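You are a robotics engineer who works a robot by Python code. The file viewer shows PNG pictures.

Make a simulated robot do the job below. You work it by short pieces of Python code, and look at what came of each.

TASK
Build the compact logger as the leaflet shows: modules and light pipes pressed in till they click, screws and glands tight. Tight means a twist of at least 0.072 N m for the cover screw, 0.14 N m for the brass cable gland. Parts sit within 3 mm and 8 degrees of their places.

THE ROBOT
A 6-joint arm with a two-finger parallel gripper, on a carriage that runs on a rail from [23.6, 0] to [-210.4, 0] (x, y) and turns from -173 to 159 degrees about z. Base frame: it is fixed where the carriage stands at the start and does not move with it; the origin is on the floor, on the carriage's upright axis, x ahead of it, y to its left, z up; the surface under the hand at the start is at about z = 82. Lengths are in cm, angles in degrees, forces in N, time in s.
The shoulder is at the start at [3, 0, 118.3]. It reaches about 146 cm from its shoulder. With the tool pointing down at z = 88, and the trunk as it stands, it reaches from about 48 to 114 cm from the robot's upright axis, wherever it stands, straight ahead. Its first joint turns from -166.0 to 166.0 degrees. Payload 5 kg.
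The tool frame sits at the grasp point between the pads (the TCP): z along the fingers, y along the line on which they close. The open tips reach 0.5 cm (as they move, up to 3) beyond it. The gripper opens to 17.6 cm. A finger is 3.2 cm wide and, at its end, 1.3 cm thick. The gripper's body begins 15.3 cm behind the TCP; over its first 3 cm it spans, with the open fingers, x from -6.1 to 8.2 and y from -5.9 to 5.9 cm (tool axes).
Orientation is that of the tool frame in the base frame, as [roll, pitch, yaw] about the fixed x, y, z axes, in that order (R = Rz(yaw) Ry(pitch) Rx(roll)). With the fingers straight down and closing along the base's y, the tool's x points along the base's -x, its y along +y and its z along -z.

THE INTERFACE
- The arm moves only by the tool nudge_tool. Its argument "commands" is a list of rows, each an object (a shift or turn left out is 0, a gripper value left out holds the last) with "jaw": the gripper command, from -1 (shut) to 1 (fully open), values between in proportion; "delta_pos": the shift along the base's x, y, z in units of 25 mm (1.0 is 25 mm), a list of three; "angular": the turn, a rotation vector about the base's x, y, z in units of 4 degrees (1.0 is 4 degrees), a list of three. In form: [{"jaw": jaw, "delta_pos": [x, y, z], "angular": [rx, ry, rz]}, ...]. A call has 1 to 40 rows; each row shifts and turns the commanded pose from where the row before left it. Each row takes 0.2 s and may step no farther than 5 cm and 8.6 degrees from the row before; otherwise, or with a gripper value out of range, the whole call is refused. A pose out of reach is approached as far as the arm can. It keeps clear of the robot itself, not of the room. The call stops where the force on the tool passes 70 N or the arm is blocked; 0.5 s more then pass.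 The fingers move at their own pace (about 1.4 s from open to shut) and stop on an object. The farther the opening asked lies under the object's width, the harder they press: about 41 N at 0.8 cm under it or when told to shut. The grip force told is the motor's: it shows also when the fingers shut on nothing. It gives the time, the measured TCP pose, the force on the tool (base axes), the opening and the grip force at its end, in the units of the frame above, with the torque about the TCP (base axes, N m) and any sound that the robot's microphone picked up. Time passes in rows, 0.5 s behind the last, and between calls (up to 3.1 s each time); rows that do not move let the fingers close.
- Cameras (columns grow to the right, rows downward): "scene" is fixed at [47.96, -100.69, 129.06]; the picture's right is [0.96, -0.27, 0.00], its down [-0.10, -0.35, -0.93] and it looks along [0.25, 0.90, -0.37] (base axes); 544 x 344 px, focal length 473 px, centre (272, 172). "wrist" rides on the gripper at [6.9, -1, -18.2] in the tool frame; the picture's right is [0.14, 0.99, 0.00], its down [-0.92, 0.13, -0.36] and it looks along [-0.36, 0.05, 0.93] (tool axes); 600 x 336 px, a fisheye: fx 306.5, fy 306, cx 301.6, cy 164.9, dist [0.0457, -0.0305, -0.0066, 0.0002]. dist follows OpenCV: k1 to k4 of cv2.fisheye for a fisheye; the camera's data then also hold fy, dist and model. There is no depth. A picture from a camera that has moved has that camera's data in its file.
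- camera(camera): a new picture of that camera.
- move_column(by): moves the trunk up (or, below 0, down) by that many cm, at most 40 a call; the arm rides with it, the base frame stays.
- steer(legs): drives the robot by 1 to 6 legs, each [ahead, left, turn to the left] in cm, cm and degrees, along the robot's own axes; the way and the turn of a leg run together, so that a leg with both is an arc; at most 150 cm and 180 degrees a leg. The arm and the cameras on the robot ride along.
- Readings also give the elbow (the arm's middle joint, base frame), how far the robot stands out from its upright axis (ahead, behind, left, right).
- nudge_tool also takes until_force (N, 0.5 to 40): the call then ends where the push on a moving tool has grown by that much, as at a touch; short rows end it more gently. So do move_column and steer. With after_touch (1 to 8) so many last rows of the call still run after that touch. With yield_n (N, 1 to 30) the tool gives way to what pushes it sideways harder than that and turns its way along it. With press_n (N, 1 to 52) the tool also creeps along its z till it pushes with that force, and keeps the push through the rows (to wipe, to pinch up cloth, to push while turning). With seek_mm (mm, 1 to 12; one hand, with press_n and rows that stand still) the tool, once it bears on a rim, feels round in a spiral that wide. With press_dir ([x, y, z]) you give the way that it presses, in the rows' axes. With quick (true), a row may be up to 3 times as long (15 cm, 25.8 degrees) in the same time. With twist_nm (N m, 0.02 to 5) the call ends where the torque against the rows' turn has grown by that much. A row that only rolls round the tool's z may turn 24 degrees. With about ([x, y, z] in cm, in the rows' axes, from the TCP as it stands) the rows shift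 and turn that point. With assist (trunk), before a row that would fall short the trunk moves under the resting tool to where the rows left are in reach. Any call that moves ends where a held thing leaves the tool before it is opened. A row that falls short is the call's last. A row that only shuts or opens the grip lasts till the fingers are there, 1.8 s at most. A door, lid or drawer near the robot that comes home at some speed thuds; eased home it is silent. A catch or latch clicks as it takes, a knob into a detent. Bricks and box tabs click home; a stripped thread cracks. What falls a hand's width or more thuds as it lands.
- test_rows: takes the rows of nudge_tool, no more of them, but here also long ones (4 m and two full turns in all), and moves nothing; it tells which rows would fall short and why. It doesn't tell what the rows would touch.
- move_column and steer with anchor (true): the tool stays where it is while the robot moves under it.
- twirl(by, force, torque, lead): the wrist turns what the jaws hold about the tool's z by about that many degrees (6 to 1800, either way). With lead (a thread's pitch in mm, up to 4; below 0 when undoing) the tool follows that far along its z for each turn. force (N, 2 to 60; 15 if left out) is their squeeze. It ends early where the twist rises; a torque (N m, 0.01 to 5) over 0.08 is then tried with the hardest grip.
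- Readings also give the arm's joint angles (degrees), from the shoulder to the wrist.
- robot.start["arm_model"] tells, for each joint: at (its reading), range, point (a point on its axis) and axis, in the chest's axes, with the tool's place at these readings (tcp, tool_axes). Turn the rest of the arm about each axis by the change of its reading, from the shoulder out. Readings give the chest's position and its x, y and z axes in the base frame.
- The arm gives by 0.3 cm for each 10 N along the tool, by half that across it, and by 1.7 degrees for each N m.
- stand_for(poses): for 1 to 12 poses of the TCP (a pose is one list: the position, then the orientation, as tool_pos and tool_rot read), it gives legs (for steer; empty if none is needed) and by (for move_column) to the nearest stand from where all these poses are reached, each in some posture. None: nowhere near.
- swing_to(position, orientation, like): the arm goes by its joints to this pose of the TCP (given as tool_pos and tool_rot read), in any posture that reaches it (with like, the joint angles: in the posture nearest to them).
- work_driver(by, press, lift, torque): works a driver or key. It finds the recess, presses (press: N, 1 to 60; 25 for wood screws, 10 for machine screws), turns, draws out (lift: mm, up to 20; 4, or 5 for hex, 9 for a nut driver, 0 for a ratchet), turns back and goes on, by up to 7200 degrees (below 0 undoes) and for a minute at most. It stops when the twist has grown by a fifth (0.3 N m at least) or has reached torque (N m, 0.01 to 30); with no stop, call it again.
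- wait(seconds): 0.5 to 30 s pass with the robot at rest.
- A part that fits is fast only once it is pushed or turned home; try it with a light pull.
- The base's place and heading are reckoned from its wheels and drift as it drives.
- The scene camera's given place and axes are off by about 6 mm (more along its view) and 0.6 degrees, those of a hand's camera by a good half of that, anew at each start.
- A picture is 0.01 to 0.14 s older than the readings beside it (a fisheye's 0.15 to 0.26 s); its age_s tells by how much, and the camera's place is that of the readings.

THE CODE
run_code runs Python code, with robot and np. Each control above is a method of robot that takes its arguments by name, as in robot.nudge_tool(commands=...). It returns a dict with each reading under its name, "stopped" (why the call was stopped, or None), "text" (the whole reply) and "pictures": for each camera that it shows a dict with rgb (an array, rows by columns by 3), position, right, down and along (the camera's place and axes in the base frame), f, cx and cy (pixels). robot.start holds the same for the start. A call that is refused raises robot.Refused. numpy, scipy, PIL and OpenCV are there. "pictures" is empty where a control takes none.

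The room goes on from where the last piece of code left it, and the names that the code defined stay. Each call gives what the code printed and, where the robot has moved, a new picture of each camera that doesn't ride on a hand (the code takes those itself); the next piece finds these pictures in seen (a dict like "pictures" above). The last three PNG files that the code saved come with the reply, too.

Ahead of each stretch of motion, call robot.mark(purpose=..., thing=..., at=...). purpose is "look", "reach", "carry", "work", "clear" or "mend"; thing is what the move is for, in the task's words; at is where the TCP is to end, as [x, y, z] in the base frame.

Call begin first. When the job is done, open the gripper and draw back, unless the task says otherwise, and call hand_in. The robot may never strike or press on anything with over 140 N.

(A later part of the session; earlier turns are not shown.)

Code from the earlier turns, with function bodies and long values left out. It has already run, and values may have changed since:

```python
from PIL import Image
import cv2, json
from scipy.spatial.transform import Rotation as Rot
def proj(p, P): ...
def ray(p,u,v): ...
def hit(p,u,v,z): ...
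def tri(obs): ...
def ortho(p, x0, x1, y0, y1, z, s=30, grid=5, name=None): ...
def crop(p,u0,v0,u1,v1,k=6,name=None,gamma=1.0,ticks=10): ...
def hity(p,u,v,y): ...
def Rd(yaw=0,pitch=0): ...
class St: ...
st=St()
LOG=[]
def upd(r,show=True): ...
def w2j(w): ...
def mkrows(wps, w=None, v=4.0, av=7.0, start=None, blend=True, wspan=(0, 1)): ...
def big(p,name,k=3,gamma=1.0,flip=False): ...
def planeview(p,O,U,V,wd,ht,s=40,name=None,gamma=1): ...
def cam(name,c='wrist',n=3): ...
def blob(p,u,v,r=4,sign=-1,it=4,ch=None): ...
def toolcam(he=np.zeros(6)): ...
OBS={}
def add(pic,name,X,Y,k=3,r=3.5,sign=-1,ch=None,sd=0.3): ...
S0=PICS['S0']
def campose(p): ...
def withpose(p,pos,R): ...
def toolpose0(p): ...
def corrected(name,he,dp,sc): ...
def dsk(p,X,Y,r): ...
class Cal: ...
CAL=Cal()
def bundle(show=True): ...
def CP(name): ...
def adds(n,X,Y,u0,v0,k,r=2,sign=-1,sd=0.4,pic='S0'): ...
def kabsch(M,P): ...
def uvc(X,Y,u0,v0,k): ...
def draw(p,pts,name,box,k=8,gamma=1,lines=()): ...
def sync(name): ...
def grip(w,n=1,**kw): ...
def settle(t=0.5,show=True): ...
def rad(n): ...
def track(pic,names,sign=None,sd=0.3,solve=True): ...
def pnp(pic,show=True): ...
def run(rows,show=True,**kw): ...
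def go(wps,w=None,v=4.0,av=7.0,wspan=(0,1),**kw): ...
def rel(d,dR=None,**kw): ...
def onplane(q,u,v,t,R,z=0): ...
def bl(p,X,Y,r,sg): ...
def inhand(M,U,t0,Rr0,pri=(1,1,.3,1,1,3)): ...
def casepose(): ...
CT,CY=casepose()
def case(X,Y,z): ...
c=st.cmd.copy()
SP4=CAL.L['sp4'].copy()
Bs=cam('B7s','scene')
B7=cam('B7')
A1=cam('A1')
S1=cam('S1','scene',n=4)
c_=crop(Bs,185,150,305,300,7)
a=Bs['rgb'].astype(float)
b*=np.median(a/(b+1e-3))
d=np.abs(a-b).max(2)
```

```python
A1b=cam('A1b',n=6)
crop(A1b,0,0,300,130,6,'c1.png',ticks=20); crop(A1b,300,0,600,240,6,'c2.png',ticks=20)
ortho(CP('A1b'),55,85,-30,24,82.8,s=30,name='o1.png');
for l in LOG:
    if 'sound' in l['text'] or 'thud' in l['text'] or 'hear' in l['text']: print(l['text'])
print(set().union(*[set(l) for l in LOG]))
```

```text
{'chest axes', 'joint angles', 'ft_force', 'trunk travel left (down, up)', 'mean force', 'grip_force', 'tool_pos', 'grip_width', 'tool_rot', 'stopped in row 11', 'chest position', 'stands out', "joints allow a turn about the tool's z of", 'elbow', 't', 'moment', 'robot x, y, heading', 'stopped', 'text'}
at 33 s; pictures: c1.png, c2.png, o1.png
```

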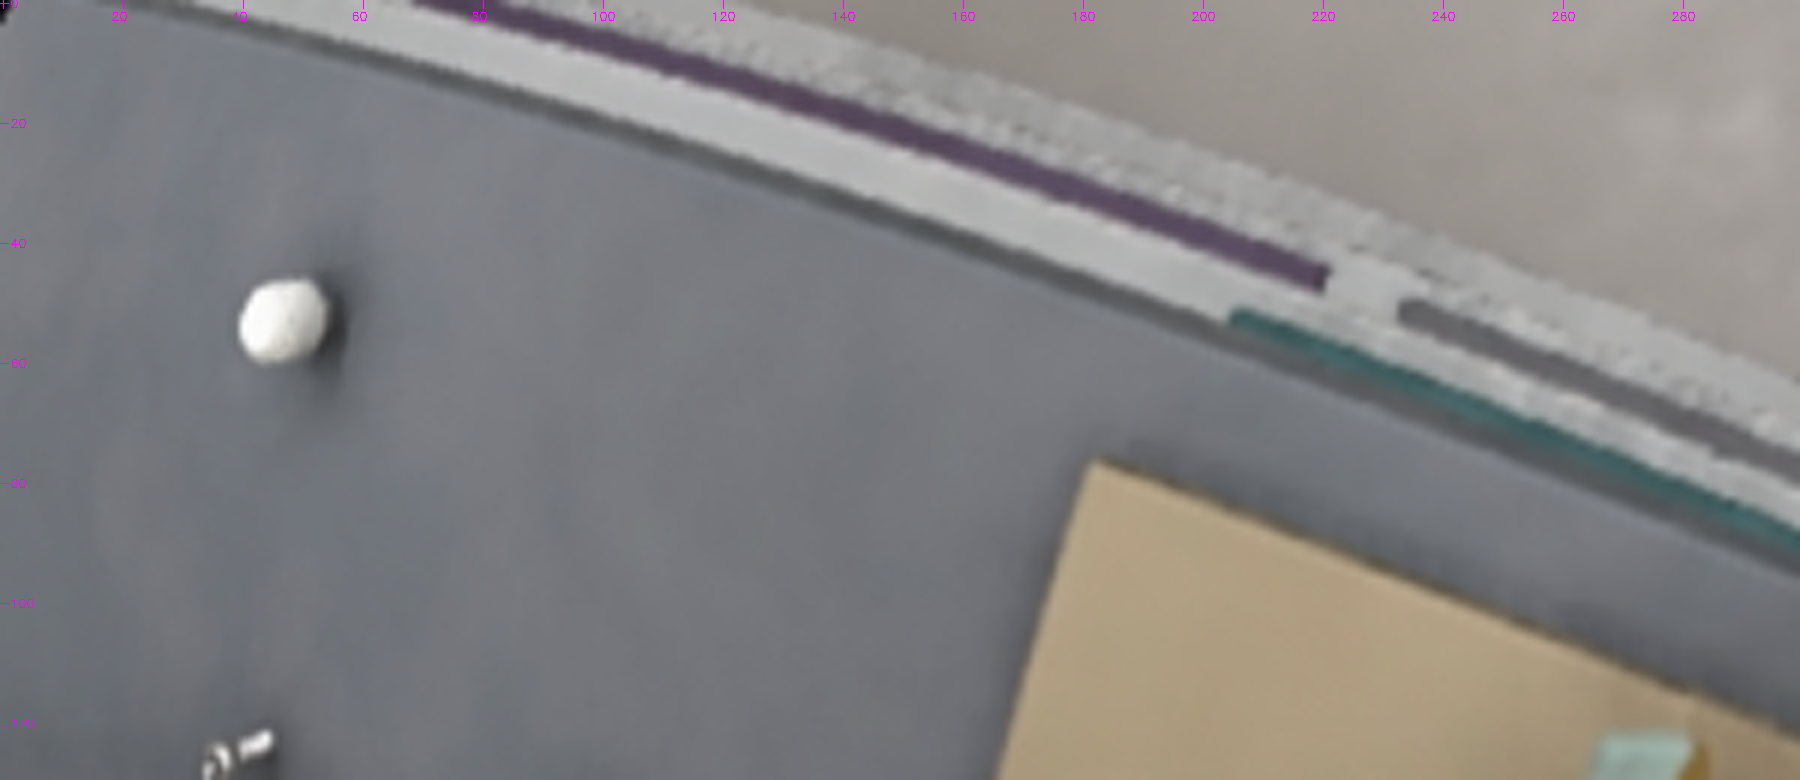

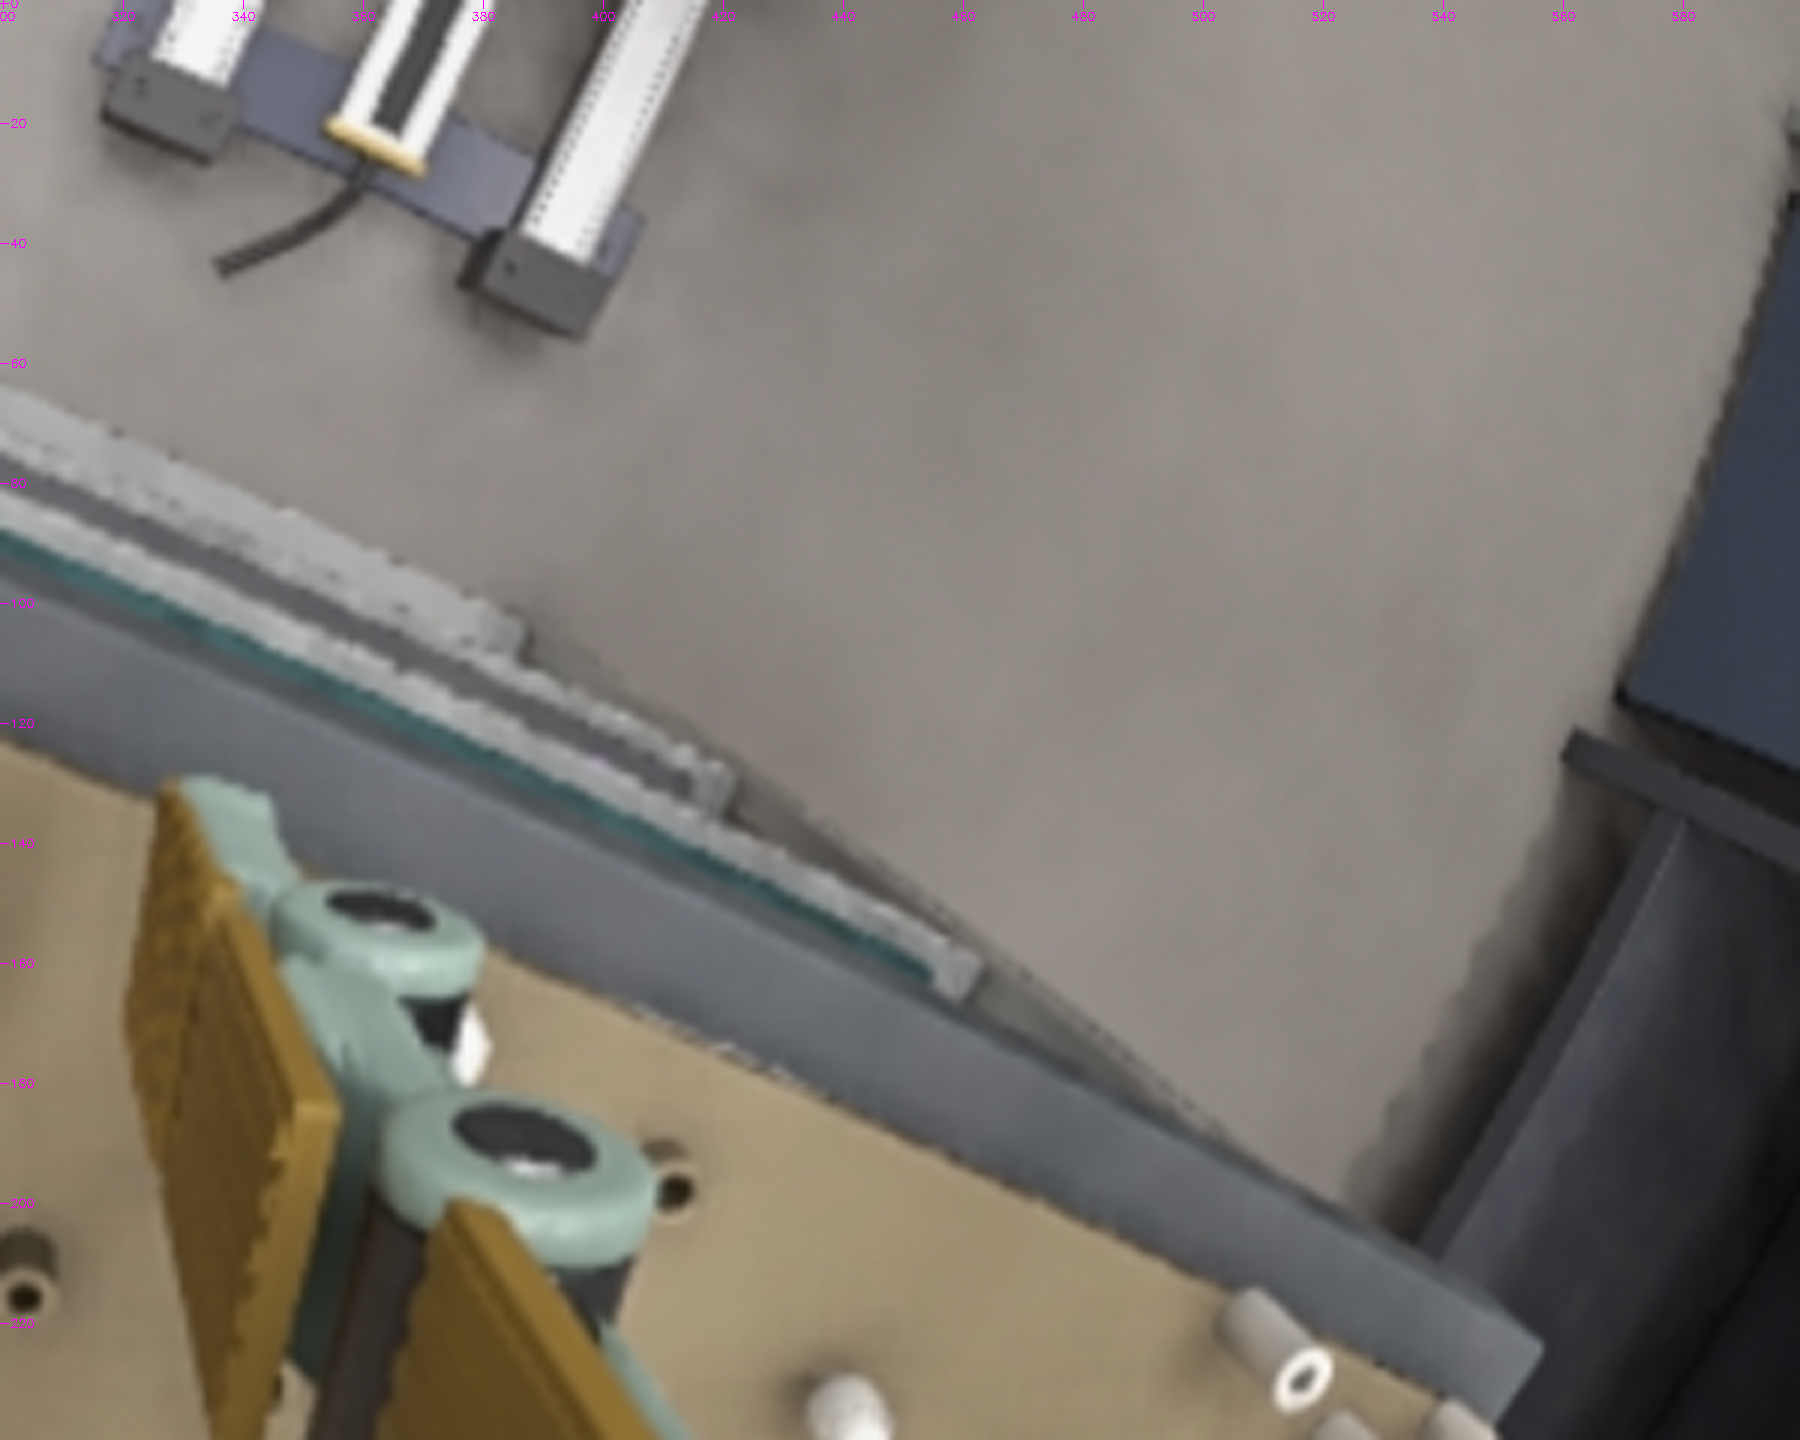

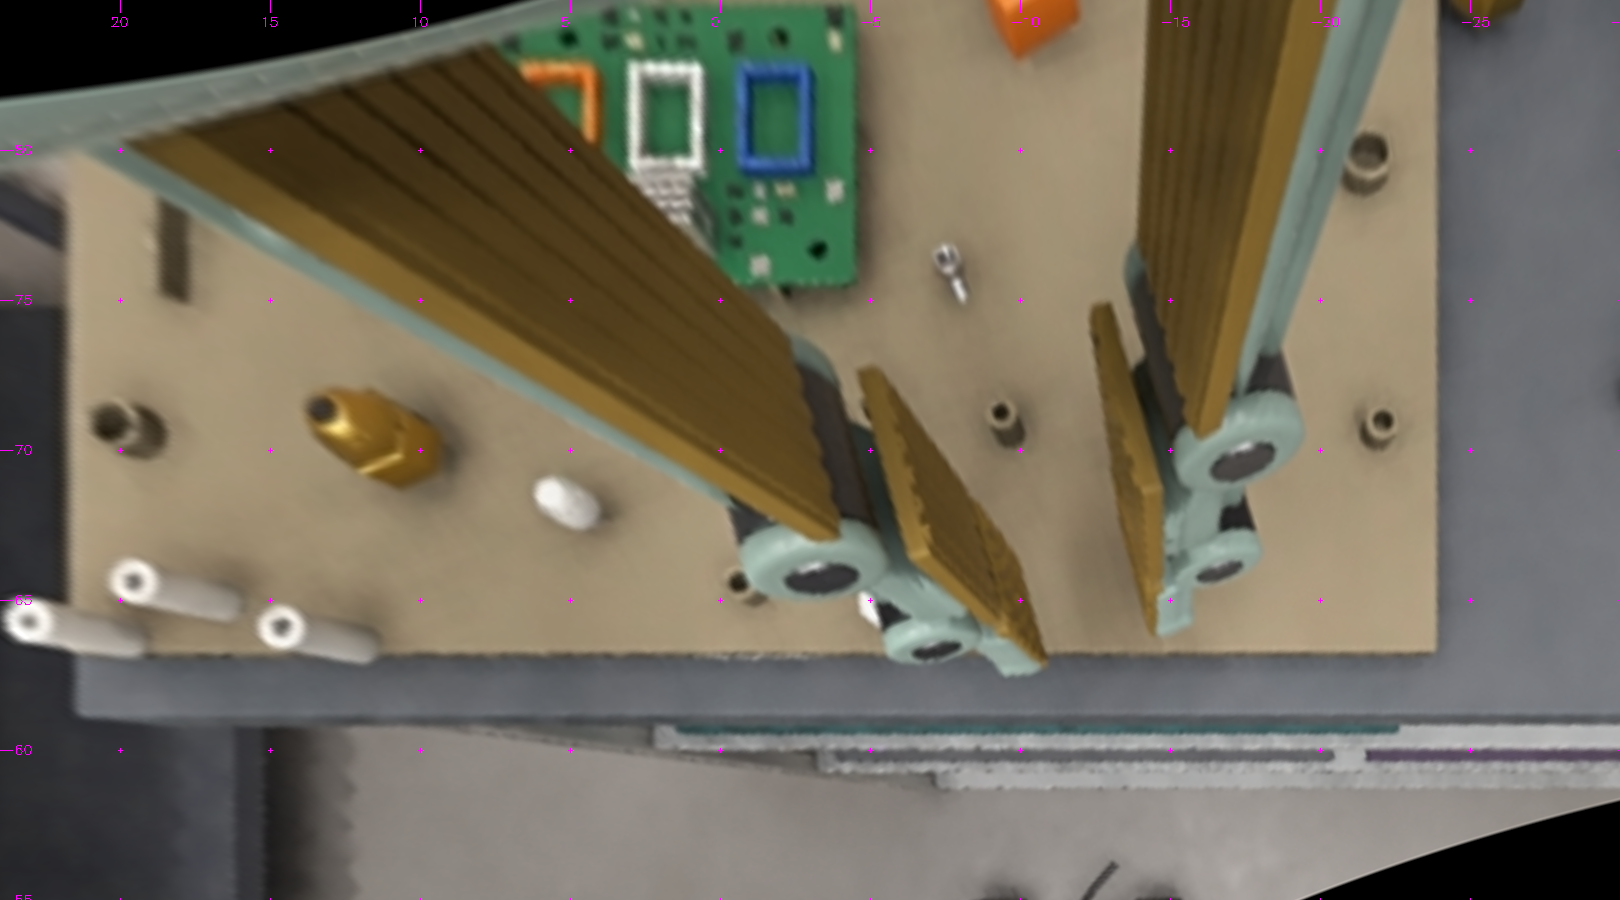

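```python
p0=c+[0,0,6.5]
rows=mkrows([([78,-33,94],Rd(78)),([65,-15,92],Rd(22)),([SP4[0],SP4[1],89.3],Rd(CY-90))],start=(p0,Rd(105.5)))
P=p0.copy()
for w in rows:
    P=P+2.5*np.array(w['delta_pos']); print(P.round(2),np.round(np.array(w['angular'])*4,1))
print(st.cmd)
print([m for m in dir(robot) if not m.startswith('_')])
```

```text
[ 83.98 -41.83  92.81] [-0.   0.  -2.3]
[ 82.83 -40.14  93.04] [ 0.   0.  -4.8]
[ 81.2  -37.72  93.36] [ 0.   0.  -6.9]
[ 79.56 -35.3   93.69] [-0.  -0.  -6.9]
[ 77.92 -32.89  93.99] [ 0.   0.  -6.9]
[ 76.32 -30.67  93.74] [ 0.   0.  -6.9]
[ 74.72 -28.45  93.49] [ 0.  -0.  -6.9]
[ 73.11 -26.24  93.25] [ 0.   0.  -6.9]
[ 71.51 -24.02  93.  ] [-0.  -0.  -6.9]
[ 69.91 -21.8   92.76] [ 0.   0.  -6.9]
[ 68.31 -19.58  92.51] [-0.   0.  -6.9]
[ 66.7  -17.36  92.26] [ 0.  -0.  -6.9]
[ 65.1  -15.14  92.02] [ 0.   0.  -6.9]
[ 64.1  -13.46  90.22] [-0.   0.  -4.7]
[ 63.64 -12.66  89.3 ] [ 0.  -0.  -2.2]
[ 63.637 -12.665  89.3  ]
['Refused', 'start']
at 33 s; pictures: none, as the robot has not moved
```

```python
robot.mark(purpose='look',thing='spacer',at=[65,-8,97])
go([(st.cmd+[0,0,3],st.cR),([65,-8,97],Rd(5))],w=12,v=2.0,wspan=(0.4,1)); settle()
A2=cam('A2'); big(A2,'A2.png'); S2=cam('S2','scene'); crop(S2,160,120,340,300,7,'c1.png');
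```

```text
t 34.7 pos [65.03, -7.91, 97.05] rot [180.0, 0.2, -174.8] F [0.3, 0.3, 1.4] M [-0.05, 0.03, -0.02] w 12.02 gf 0.0 stop None ["joints allow a turn about the tool's z of: [180.0, -160.0]"]
t 35.2 pos [65.02, -7.93, 97.01] rot [179.8, 0.1, -175.1] F [0.4, 0.1, -0.1] M [-0.03, -0.02, 0.0] w 12.02 gf 0.1 stop None ['mean force: [-0.1, 0.02, -0.34]']
at 35 s; pictures: scene, A2.png, c1.png
```

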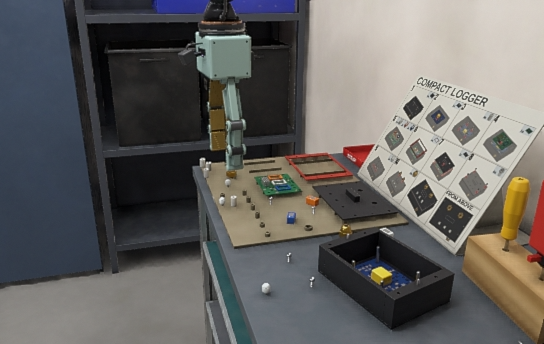

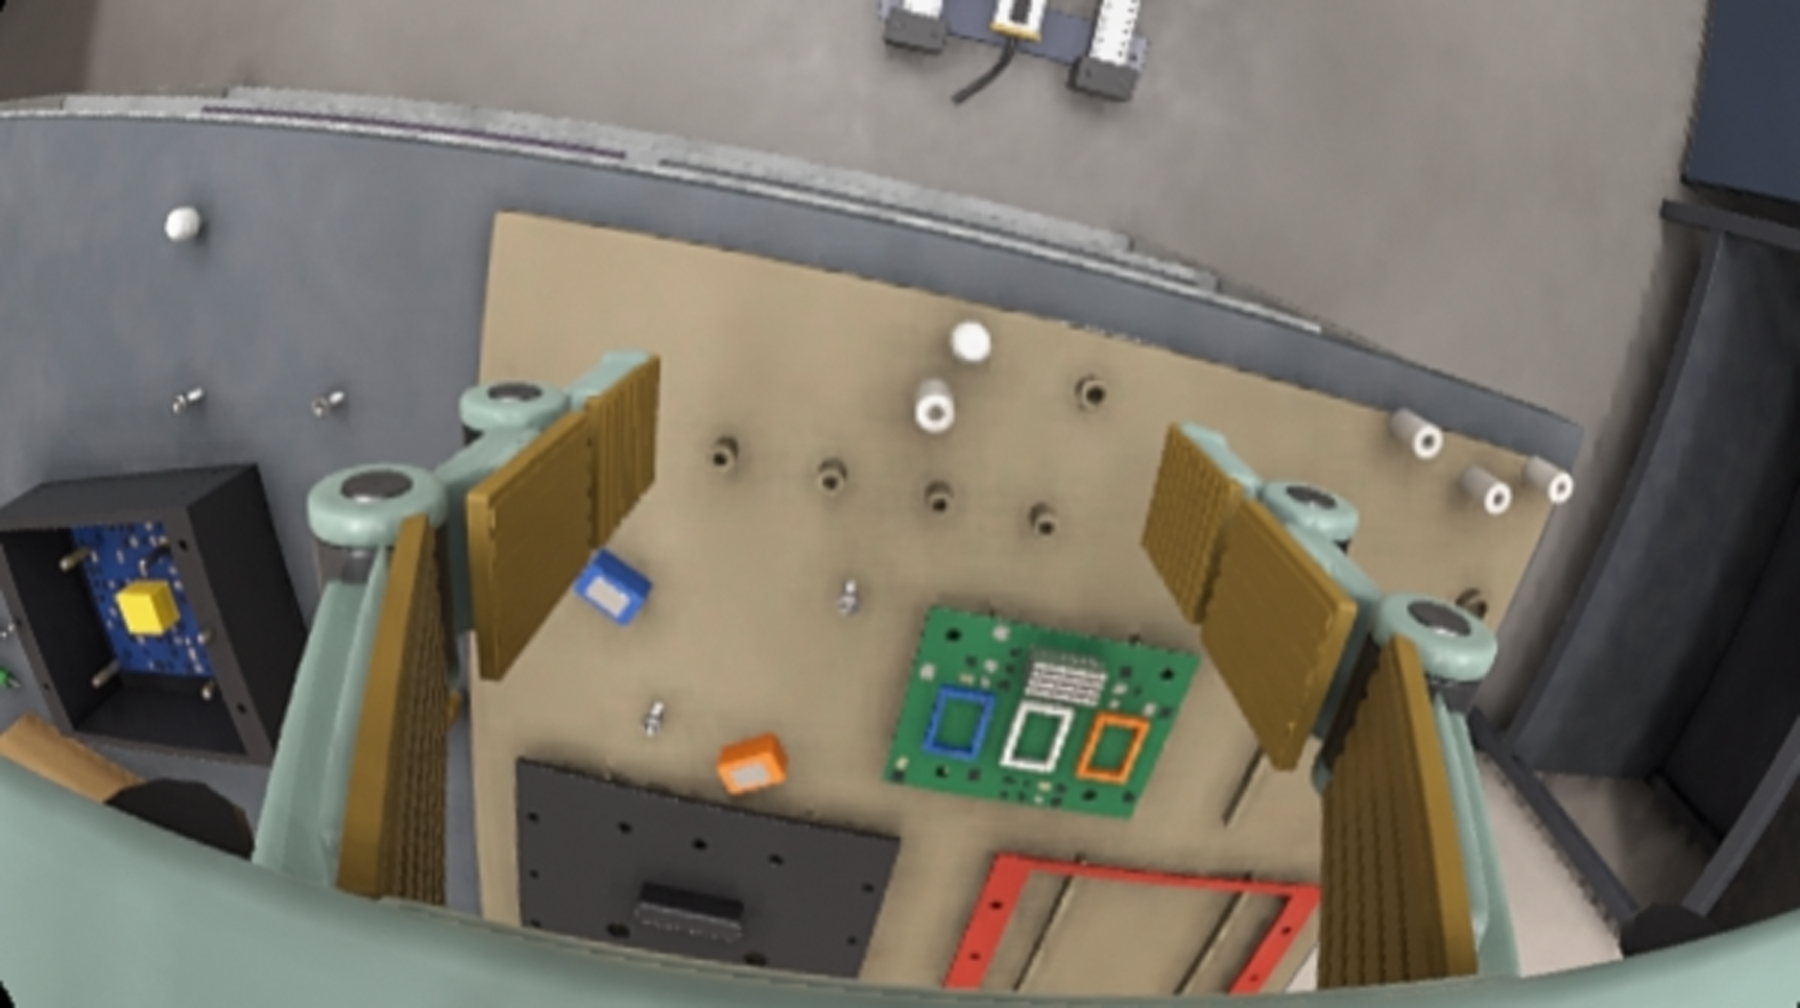

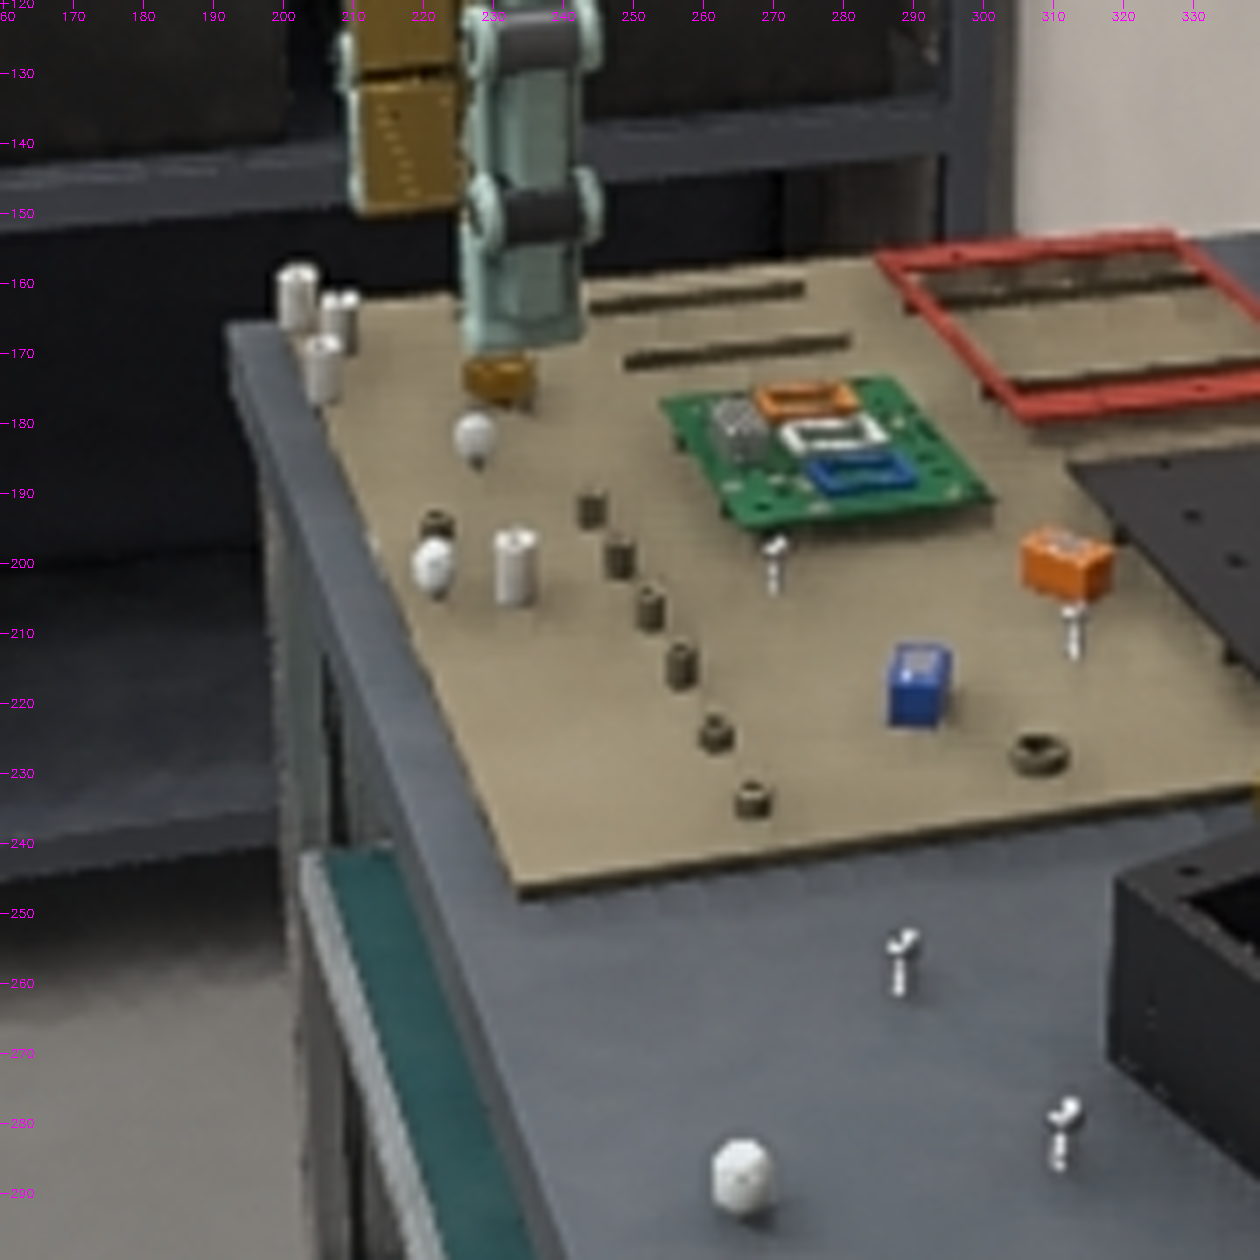

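```python
CAL.dp.pop('A1',None)
for n,X,Y,r in (('g1',1007,824,3.5),('g4',956,951,3),('h1',94,569,3),('h2',148,761,2.6)): add('A1',n,X,Y,r=r)
for n,X,Y in (('sp3',1551,688),('sp2',1592,747),('sp1',1648,739)): add('A1',n,X,Y,r=2.4,sd=.4)
add('A1','gl1',1424,821,r=4,sd=.6)
for n,X,Y,r in (('g1',953,635,3.5),('g2',1168,673,3.3),('g3',1089,795,3),('g4',942,771,3),('h1',183,545,2.6),('h2',241,708,2.6),('v3',533,817,2.8),('v4',534,875,2.5),('v0',868,887,2.8),('v1',852,941,2.5),('vl1',776,859,3.2),('vl2',699,844,3.2),('vl3',625,827,3.2),('k1',996,905,3),('k2',974,956,2.6),('k4',1286,930,2.6)): add('A2',n,X,Y,r=r)
for n,X,Y,r in (('sp3',1427,441,2.5),('sp2',1496,498,2.4),('sp1',1560,487,2.2),('sp5',935,412,3.4)): add('A2',n,X,Y,r=r,sd=.4)
add('S2','sp5',160+516/7-.43,120+538/7-.43,k=1,sign=0,sd=.6)
# holder tubes as fixed marks
for pc,l in dict(A2=[('t3',831,479),('t4',939,503),('t5',1044,524),('t2',721,457),('t6',1095,394)],M1=[('t0',593,101),('t1',696,80),('t2',805,59),('t3',921,43),('t4',1038,31),('t5',1152,24)],A1=[('t3',911,648),('t0',532,490),('t6',1237,595)],C1=[('t0',1439,139),('t1',1520,165),('t2',1594,194),('t3',1655,219)],B2=[('t6',132,254),('t5',196,409),('t4',136,476),('t3',89,531)]).items():
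    for n,X,Y in l: add(pc,n,X,Y,r=3.2,sd=.6)
bundle(); CT,CY=casepose(); RCASE=Rot.from_euler('z',CY,degrees=True); print(CT,CY)
for n in ('sp1','sp2','sp3','sp4','sp5','gl1','t0','t1','t2','t3','t4','t5','t6'): print(n,CAL.L[n].round(2))
q=CP('A2'); print('pipe',tri([(q,971/3-.33,341/3-.33),(CP('W0'),475/3-.33,106/3-.33),(CP('B2'),46/3-.33,329/3-.33),(CP('S2'),160+433/7-.43,120+566/7-.43)]))
print('mat',tri([(q,497/3-.33,211/3-.33),(CP('A1'),547/3-.33,230/3-.33),(CP('W0'),251/3-.33,93/3-.33),(CP('S2'),160+517/7-.43,120+888/7-.43)]))
print(hit(q,*OBS[('A2','sp5')][:2],85.05),q['t'],st.cmd)
```

```text
moved C1 t3 -3.1 0.5
he [-0.138 -0.228  0.032  0.076 -0.196  0.034] +- [0.056 0.043 0.278 0.097 0.132 0.074]
sc [ 0.353 -0.537 -0.023 -0.383 -0.539 -0.202]
xp 1.58 dw -0.04 zt {2.2: np.float64(2.56), 6.02: np.float64(2.65), 17.59: np.float64(0.23)}
W0 rms 0.16 [ 0.019 -0.01   0.042 -0.062 -0.034  0.002] []
M1 rms 0.18 [-0.058 -0.07  -0.014 -0.248 -0.052  0.026] [('t3', array([0.3, 1. ]))]
C1 rms 0.4 [ 0.096  0.293 -0.013  0.18   0.031 -0.054] [('t3', array([2.3, 0.1]))]
B0 rms 0.07 [ 0.03  -0.008  0.122 -0.063 -0.009  0.019] []
B1 rms 0.06 [-0.03   0.007  0.011 -0.02  -0.016 -0.034] []
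S0 rms 0.23  []
B2 rms 0.06 [ 0.011 -0.023 -0.    -0.034 -0.001  0.022] []
B4 rms 0.36 [-0.054 -0.019 -0.037 -0.102  0.053  0.029] [('wm', array([-1., -0.]))]
B5 rms 0.22 [ 0.013 -0.047  0.059  0.086 -0.046  0.02 ] []
B6 rms 0.2 [ 0.01   0.022 -0.017 -0.03   0.03  -0.026] []
A1 rms 0.21 [ 0.004  0.067  0.012 -0.005 -0.01   0.034] []
A2 rms 0.1 [ 0.009  0.002 -0.097  0.047  0.056  0.058] []
S2 rms 0.13  []
fing rms 0.38  []
sym rms nan  []
[ 84.619 -42.183  87.551] 105.56855777523862
sp1 [63.66 19.72 84.91]
sp2 [64.89 16.57 84.88]
sp3 [63.5  12.07 84.89]
sp4 [ 63.63 -12.7   85.07]
sp5 [66.92 -6.54 84.83]
gl1 [69.69  9.94 85.66]
t0 [ 70.53 -21.79  83.69]
t1 [ 70.53 -17.74  83.7 ]
t2 [ 70.6  -13.72  83.81]
t3 [70.6 -9.6 83.8]
t4 [70.52 -5.53 84.07]
t5 [70.52 -1.46 84.07]
t6 [65.29 -1.01 83.57]
pipe (array([64.411, -5.931, 83.894]), [array([-0.68,  0.14]), array([ 0.33, -0.  ]), array([-0.36, -0.66]), array([ 0.2 , -0.05])])
mat (array([ 63.351, -23.893,  82.519]), [array([-0.41, -0.09]), array([-0.57, -0.03]), array([0.44, 0.01]), array([-0.08, -0.14])])
[66.856 -6.565 85.05 ] [65.135 -7.954 96.897] [65. -8. 97.]
at 35 s; pictures: none, as the robot has not moved
```

```python
OBS.pop(('C1','t3'))
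SP=CAL.L['sp5'].copy(); RG=Rd(-14)
H=SP-RG.apply([0.3,0,0]); H[2]=88.6
robot.mark(purpose='reach',thing='spacer',at=[H[0],H[1],86.45])
go([(H+[0,0,2],RG),(H,RG)],w=2.8,v=2.0,wspan=(0,0.6)); settle()
A3=cam('A3'); crop(A3,220,70,400,250,8,'c1.png')
def intool(p,u,v,zw):
    # point at world height zw seen at (u,v), in the tool frame
    q=CP(p); P=hit(q,u,v,zw); return P,q['Rt'].inv().apply(P-q['t'])
u,v=proj(CP('A3'),SP); print(u,v); u,v=blob(A3,u,v,4.5,-1); print(u,v,intool('A3',u,v,84.87))
```

```text
t 37.0 pos [67.34, -6.58, 88.49] rot [179.8, 0.4, 165.9] F [-0.4, 0.8, -0.1] M [-0.02, -0.02, -0.03] w 2.75 gf 0.1 stop None ["joints allow a turn about the tool's z of: [160.0, -180.0]"]
t 37.5 pos [67.34, -6.56, 88.46] rot [179.8, 0.4, 166.0] F [-0.3, 0.4, -0.1] M [-0.02, -0.01, -0.02] w 2.75 gf 0.0 stop None ['mean force: [0.09, -0.13, 0.01]']
301.90956404933337 138.80531857836417
301.08884539390993 139.18170967714642 (array([66.932, -6.606, 84.87 ]), array([ 0.335, -0.142,  3.551]))
at 38 s; pictures: scene, c1.png
```

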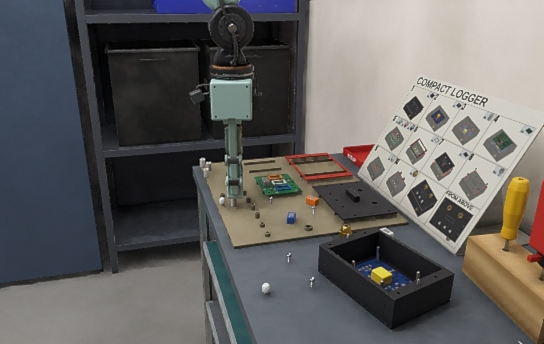

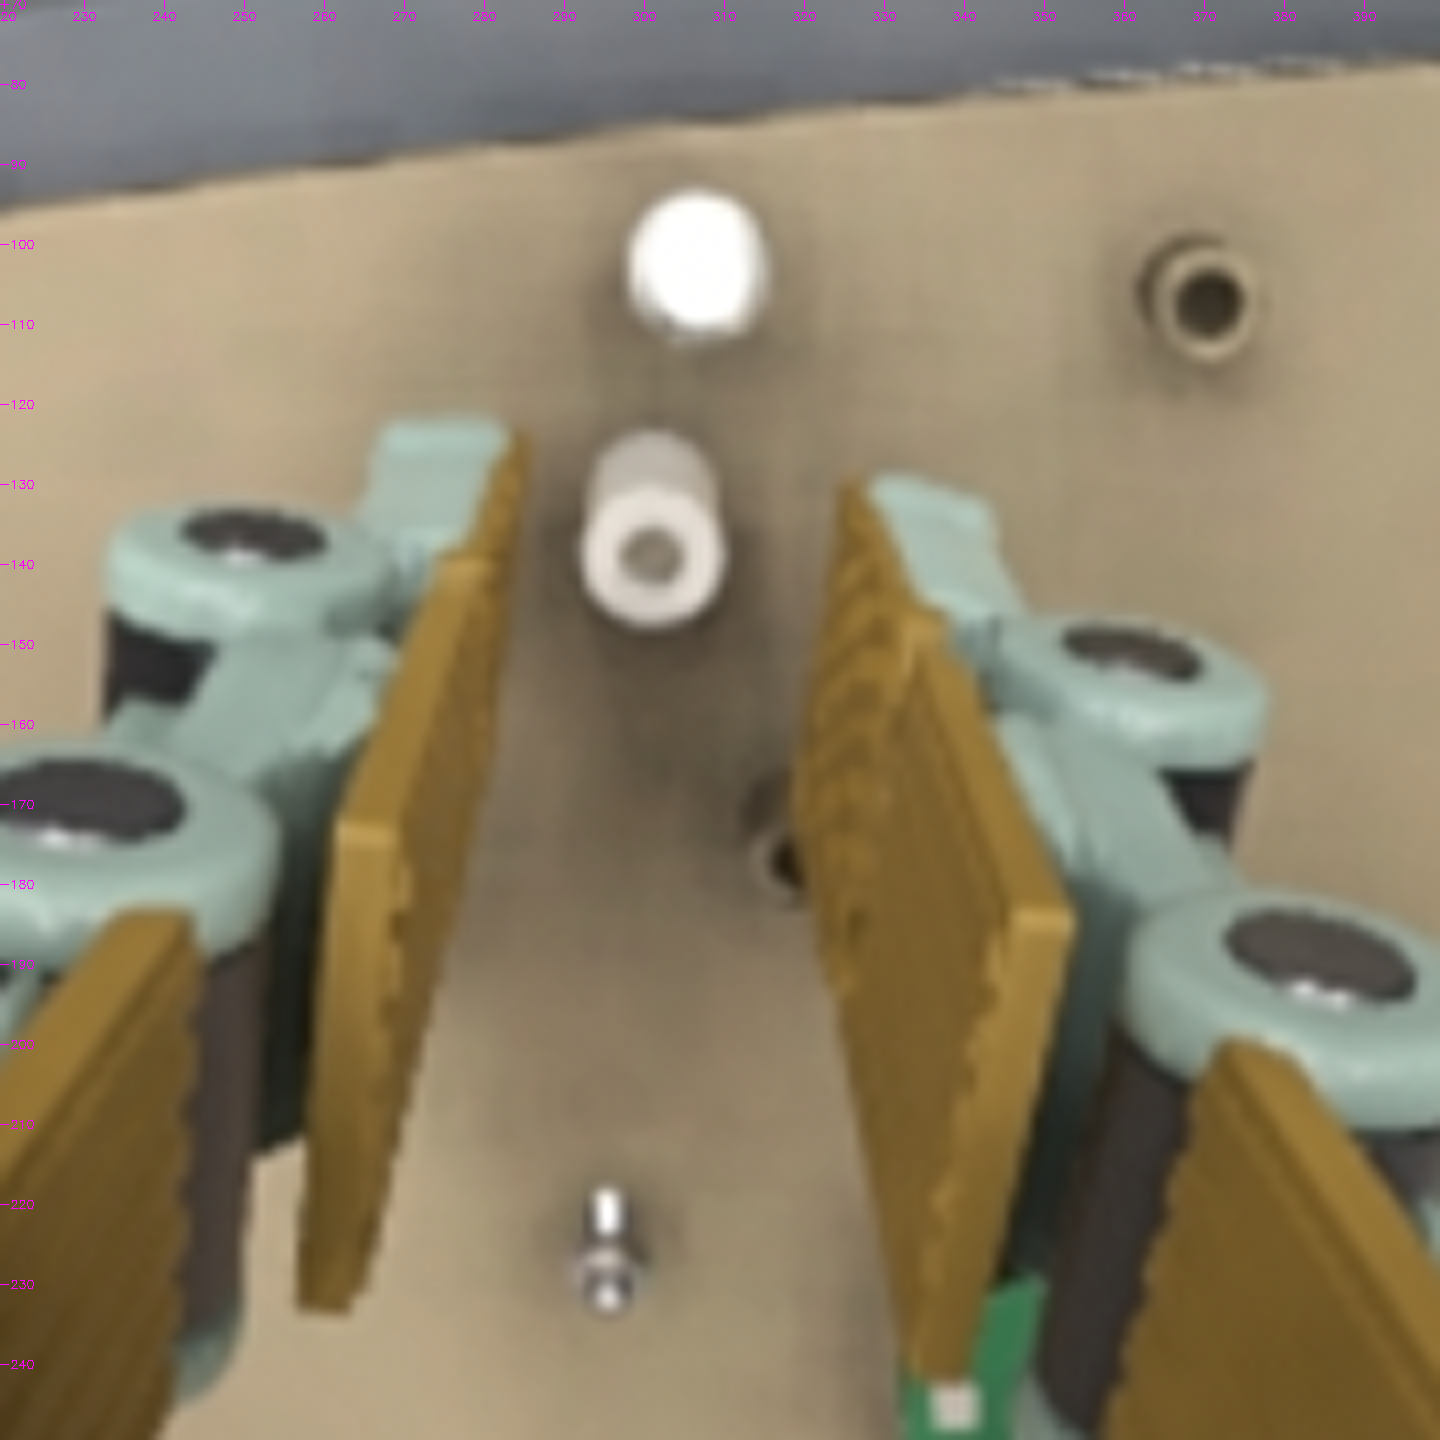

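```python
d=st.cR.apply([0.03,-0.13,2.0]); rel(d,v=0.8,w=2.3)
grip(0.65)
A4=cam('A4'); crop(A4,240,90,380,210,9,'c1.png')
u,v=proj(toolcam(CAL.he),[0.3,0,1.55]); print(u,v); u,v=blob(A4,u,v,5,-1); print(u,v,intool('A4',u,v,84.87))
```

```text
t 39.0 pos [67.25, -6.59, 86.44] rot [179.6, 0.3, 166.1] F [-0.2, 0.5, 0.3] M [0.01, -0.02, -0.02] w 2.34 gf 0.1 stop None ["joints allow a turn about the tool's z of: [160.0, -180.0]"]
t 40.0 pos [67.25, -6.59, 86.43] rot [179.7, 0.3, 165.9] F [-0.3, 0.6, 0.4] M [-0.05, -0.01, 0.03] w 1.26 gf 24.8 stop None ['mean force: [0.06, 0.12, 0.19]', "joints allow a turn about the tool's z of: [160.0, -180.0]"]
302.9946469234224 148.33280484751756
303.14131457462844 147.64550141948777 (array([66.956, -6.511, 84.87 ]), array([0.341, 0.004, 1.577]))
at 40 s; pictures: scene, c1.png
```

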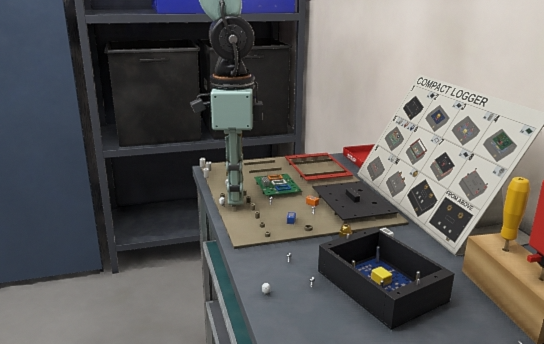

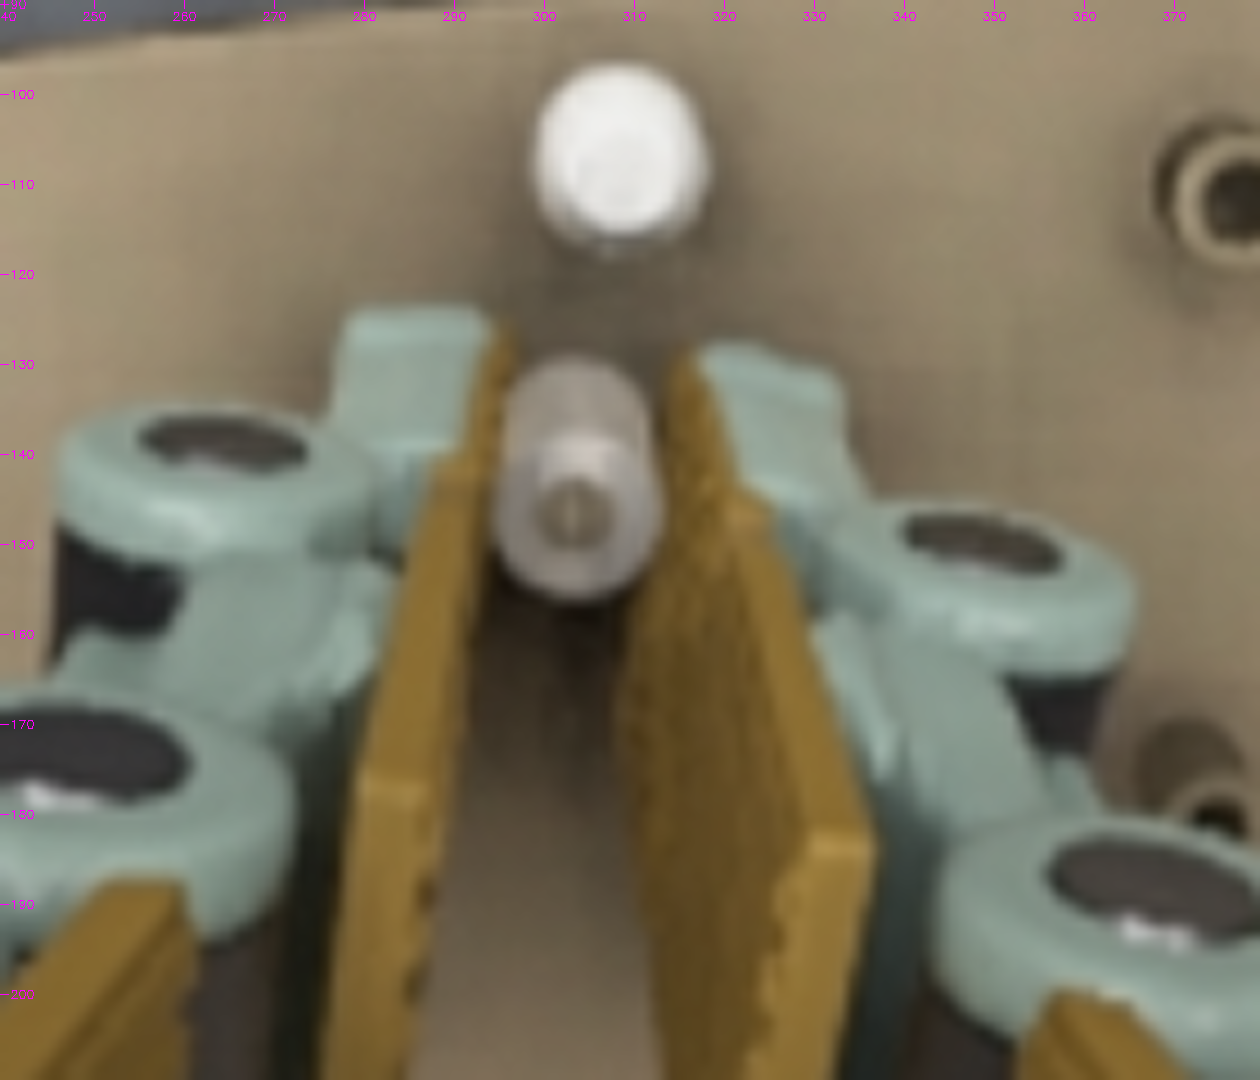

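```python
def tl(u,v,z):
    tc=toolcam(CAL.he); return hit(tc,u,v,z)
top=tl(303.3,146.9,1.57); print(top)
HB=np.array([top[0],top[1],3.88])   # spacer's lower end in the tool frame
RP=Rd(CY-90)
def tcp_for(P,R,h): return np.array(P,float)-R.apply(h)
T=tcp_for(case(3.4,3.4,87.1),RP,HB)
robot.mark(purpose='carry',thing='spacer',at=[T[0],T[1],87.1])
go([(st.cmd+[0,0,4.5],st.cR),([70,-14,94],Rd(-8)),([T[0]-0.5,T[1]+1.5,94],RP),(T,RP)],v=3.5); settle()
A5=cam('A5'); big(A5,'A5.png',gamma=.7)
draw(CP('A5'),[CAL.L[n] for n in ('p1','p2','p3','p4','h1','h2','h3','h4','d1','d2')],'c1.png',(130,60,430,260),k=6,gamma=.6)
```

```text
[0.398 0.007 1.57 ]
t 43.5 pos [81.03, -39.72, 90.95] rot [179.5, 0.1, -164.5] F [0.8, 0.5, 0.8] M [-0.03, 0.02, -0.01] w 1.26 gf 25.3 stop None ["joints allow a turn about the tool's z of: [210.0, -130.0]"]
t 44.0 pos [81.03, -39.74, 90.91] rot [179.5, 0.1, -164.5] F [-0.6, 0.2, 0.1] M [0.01, -0.01, -0.05] w 1.26 gf 25.2 stop None ['mean force: [-0.17, 0.16, -0.03]']
at 44 s; pictures: scene, A5.png, c1.png
```

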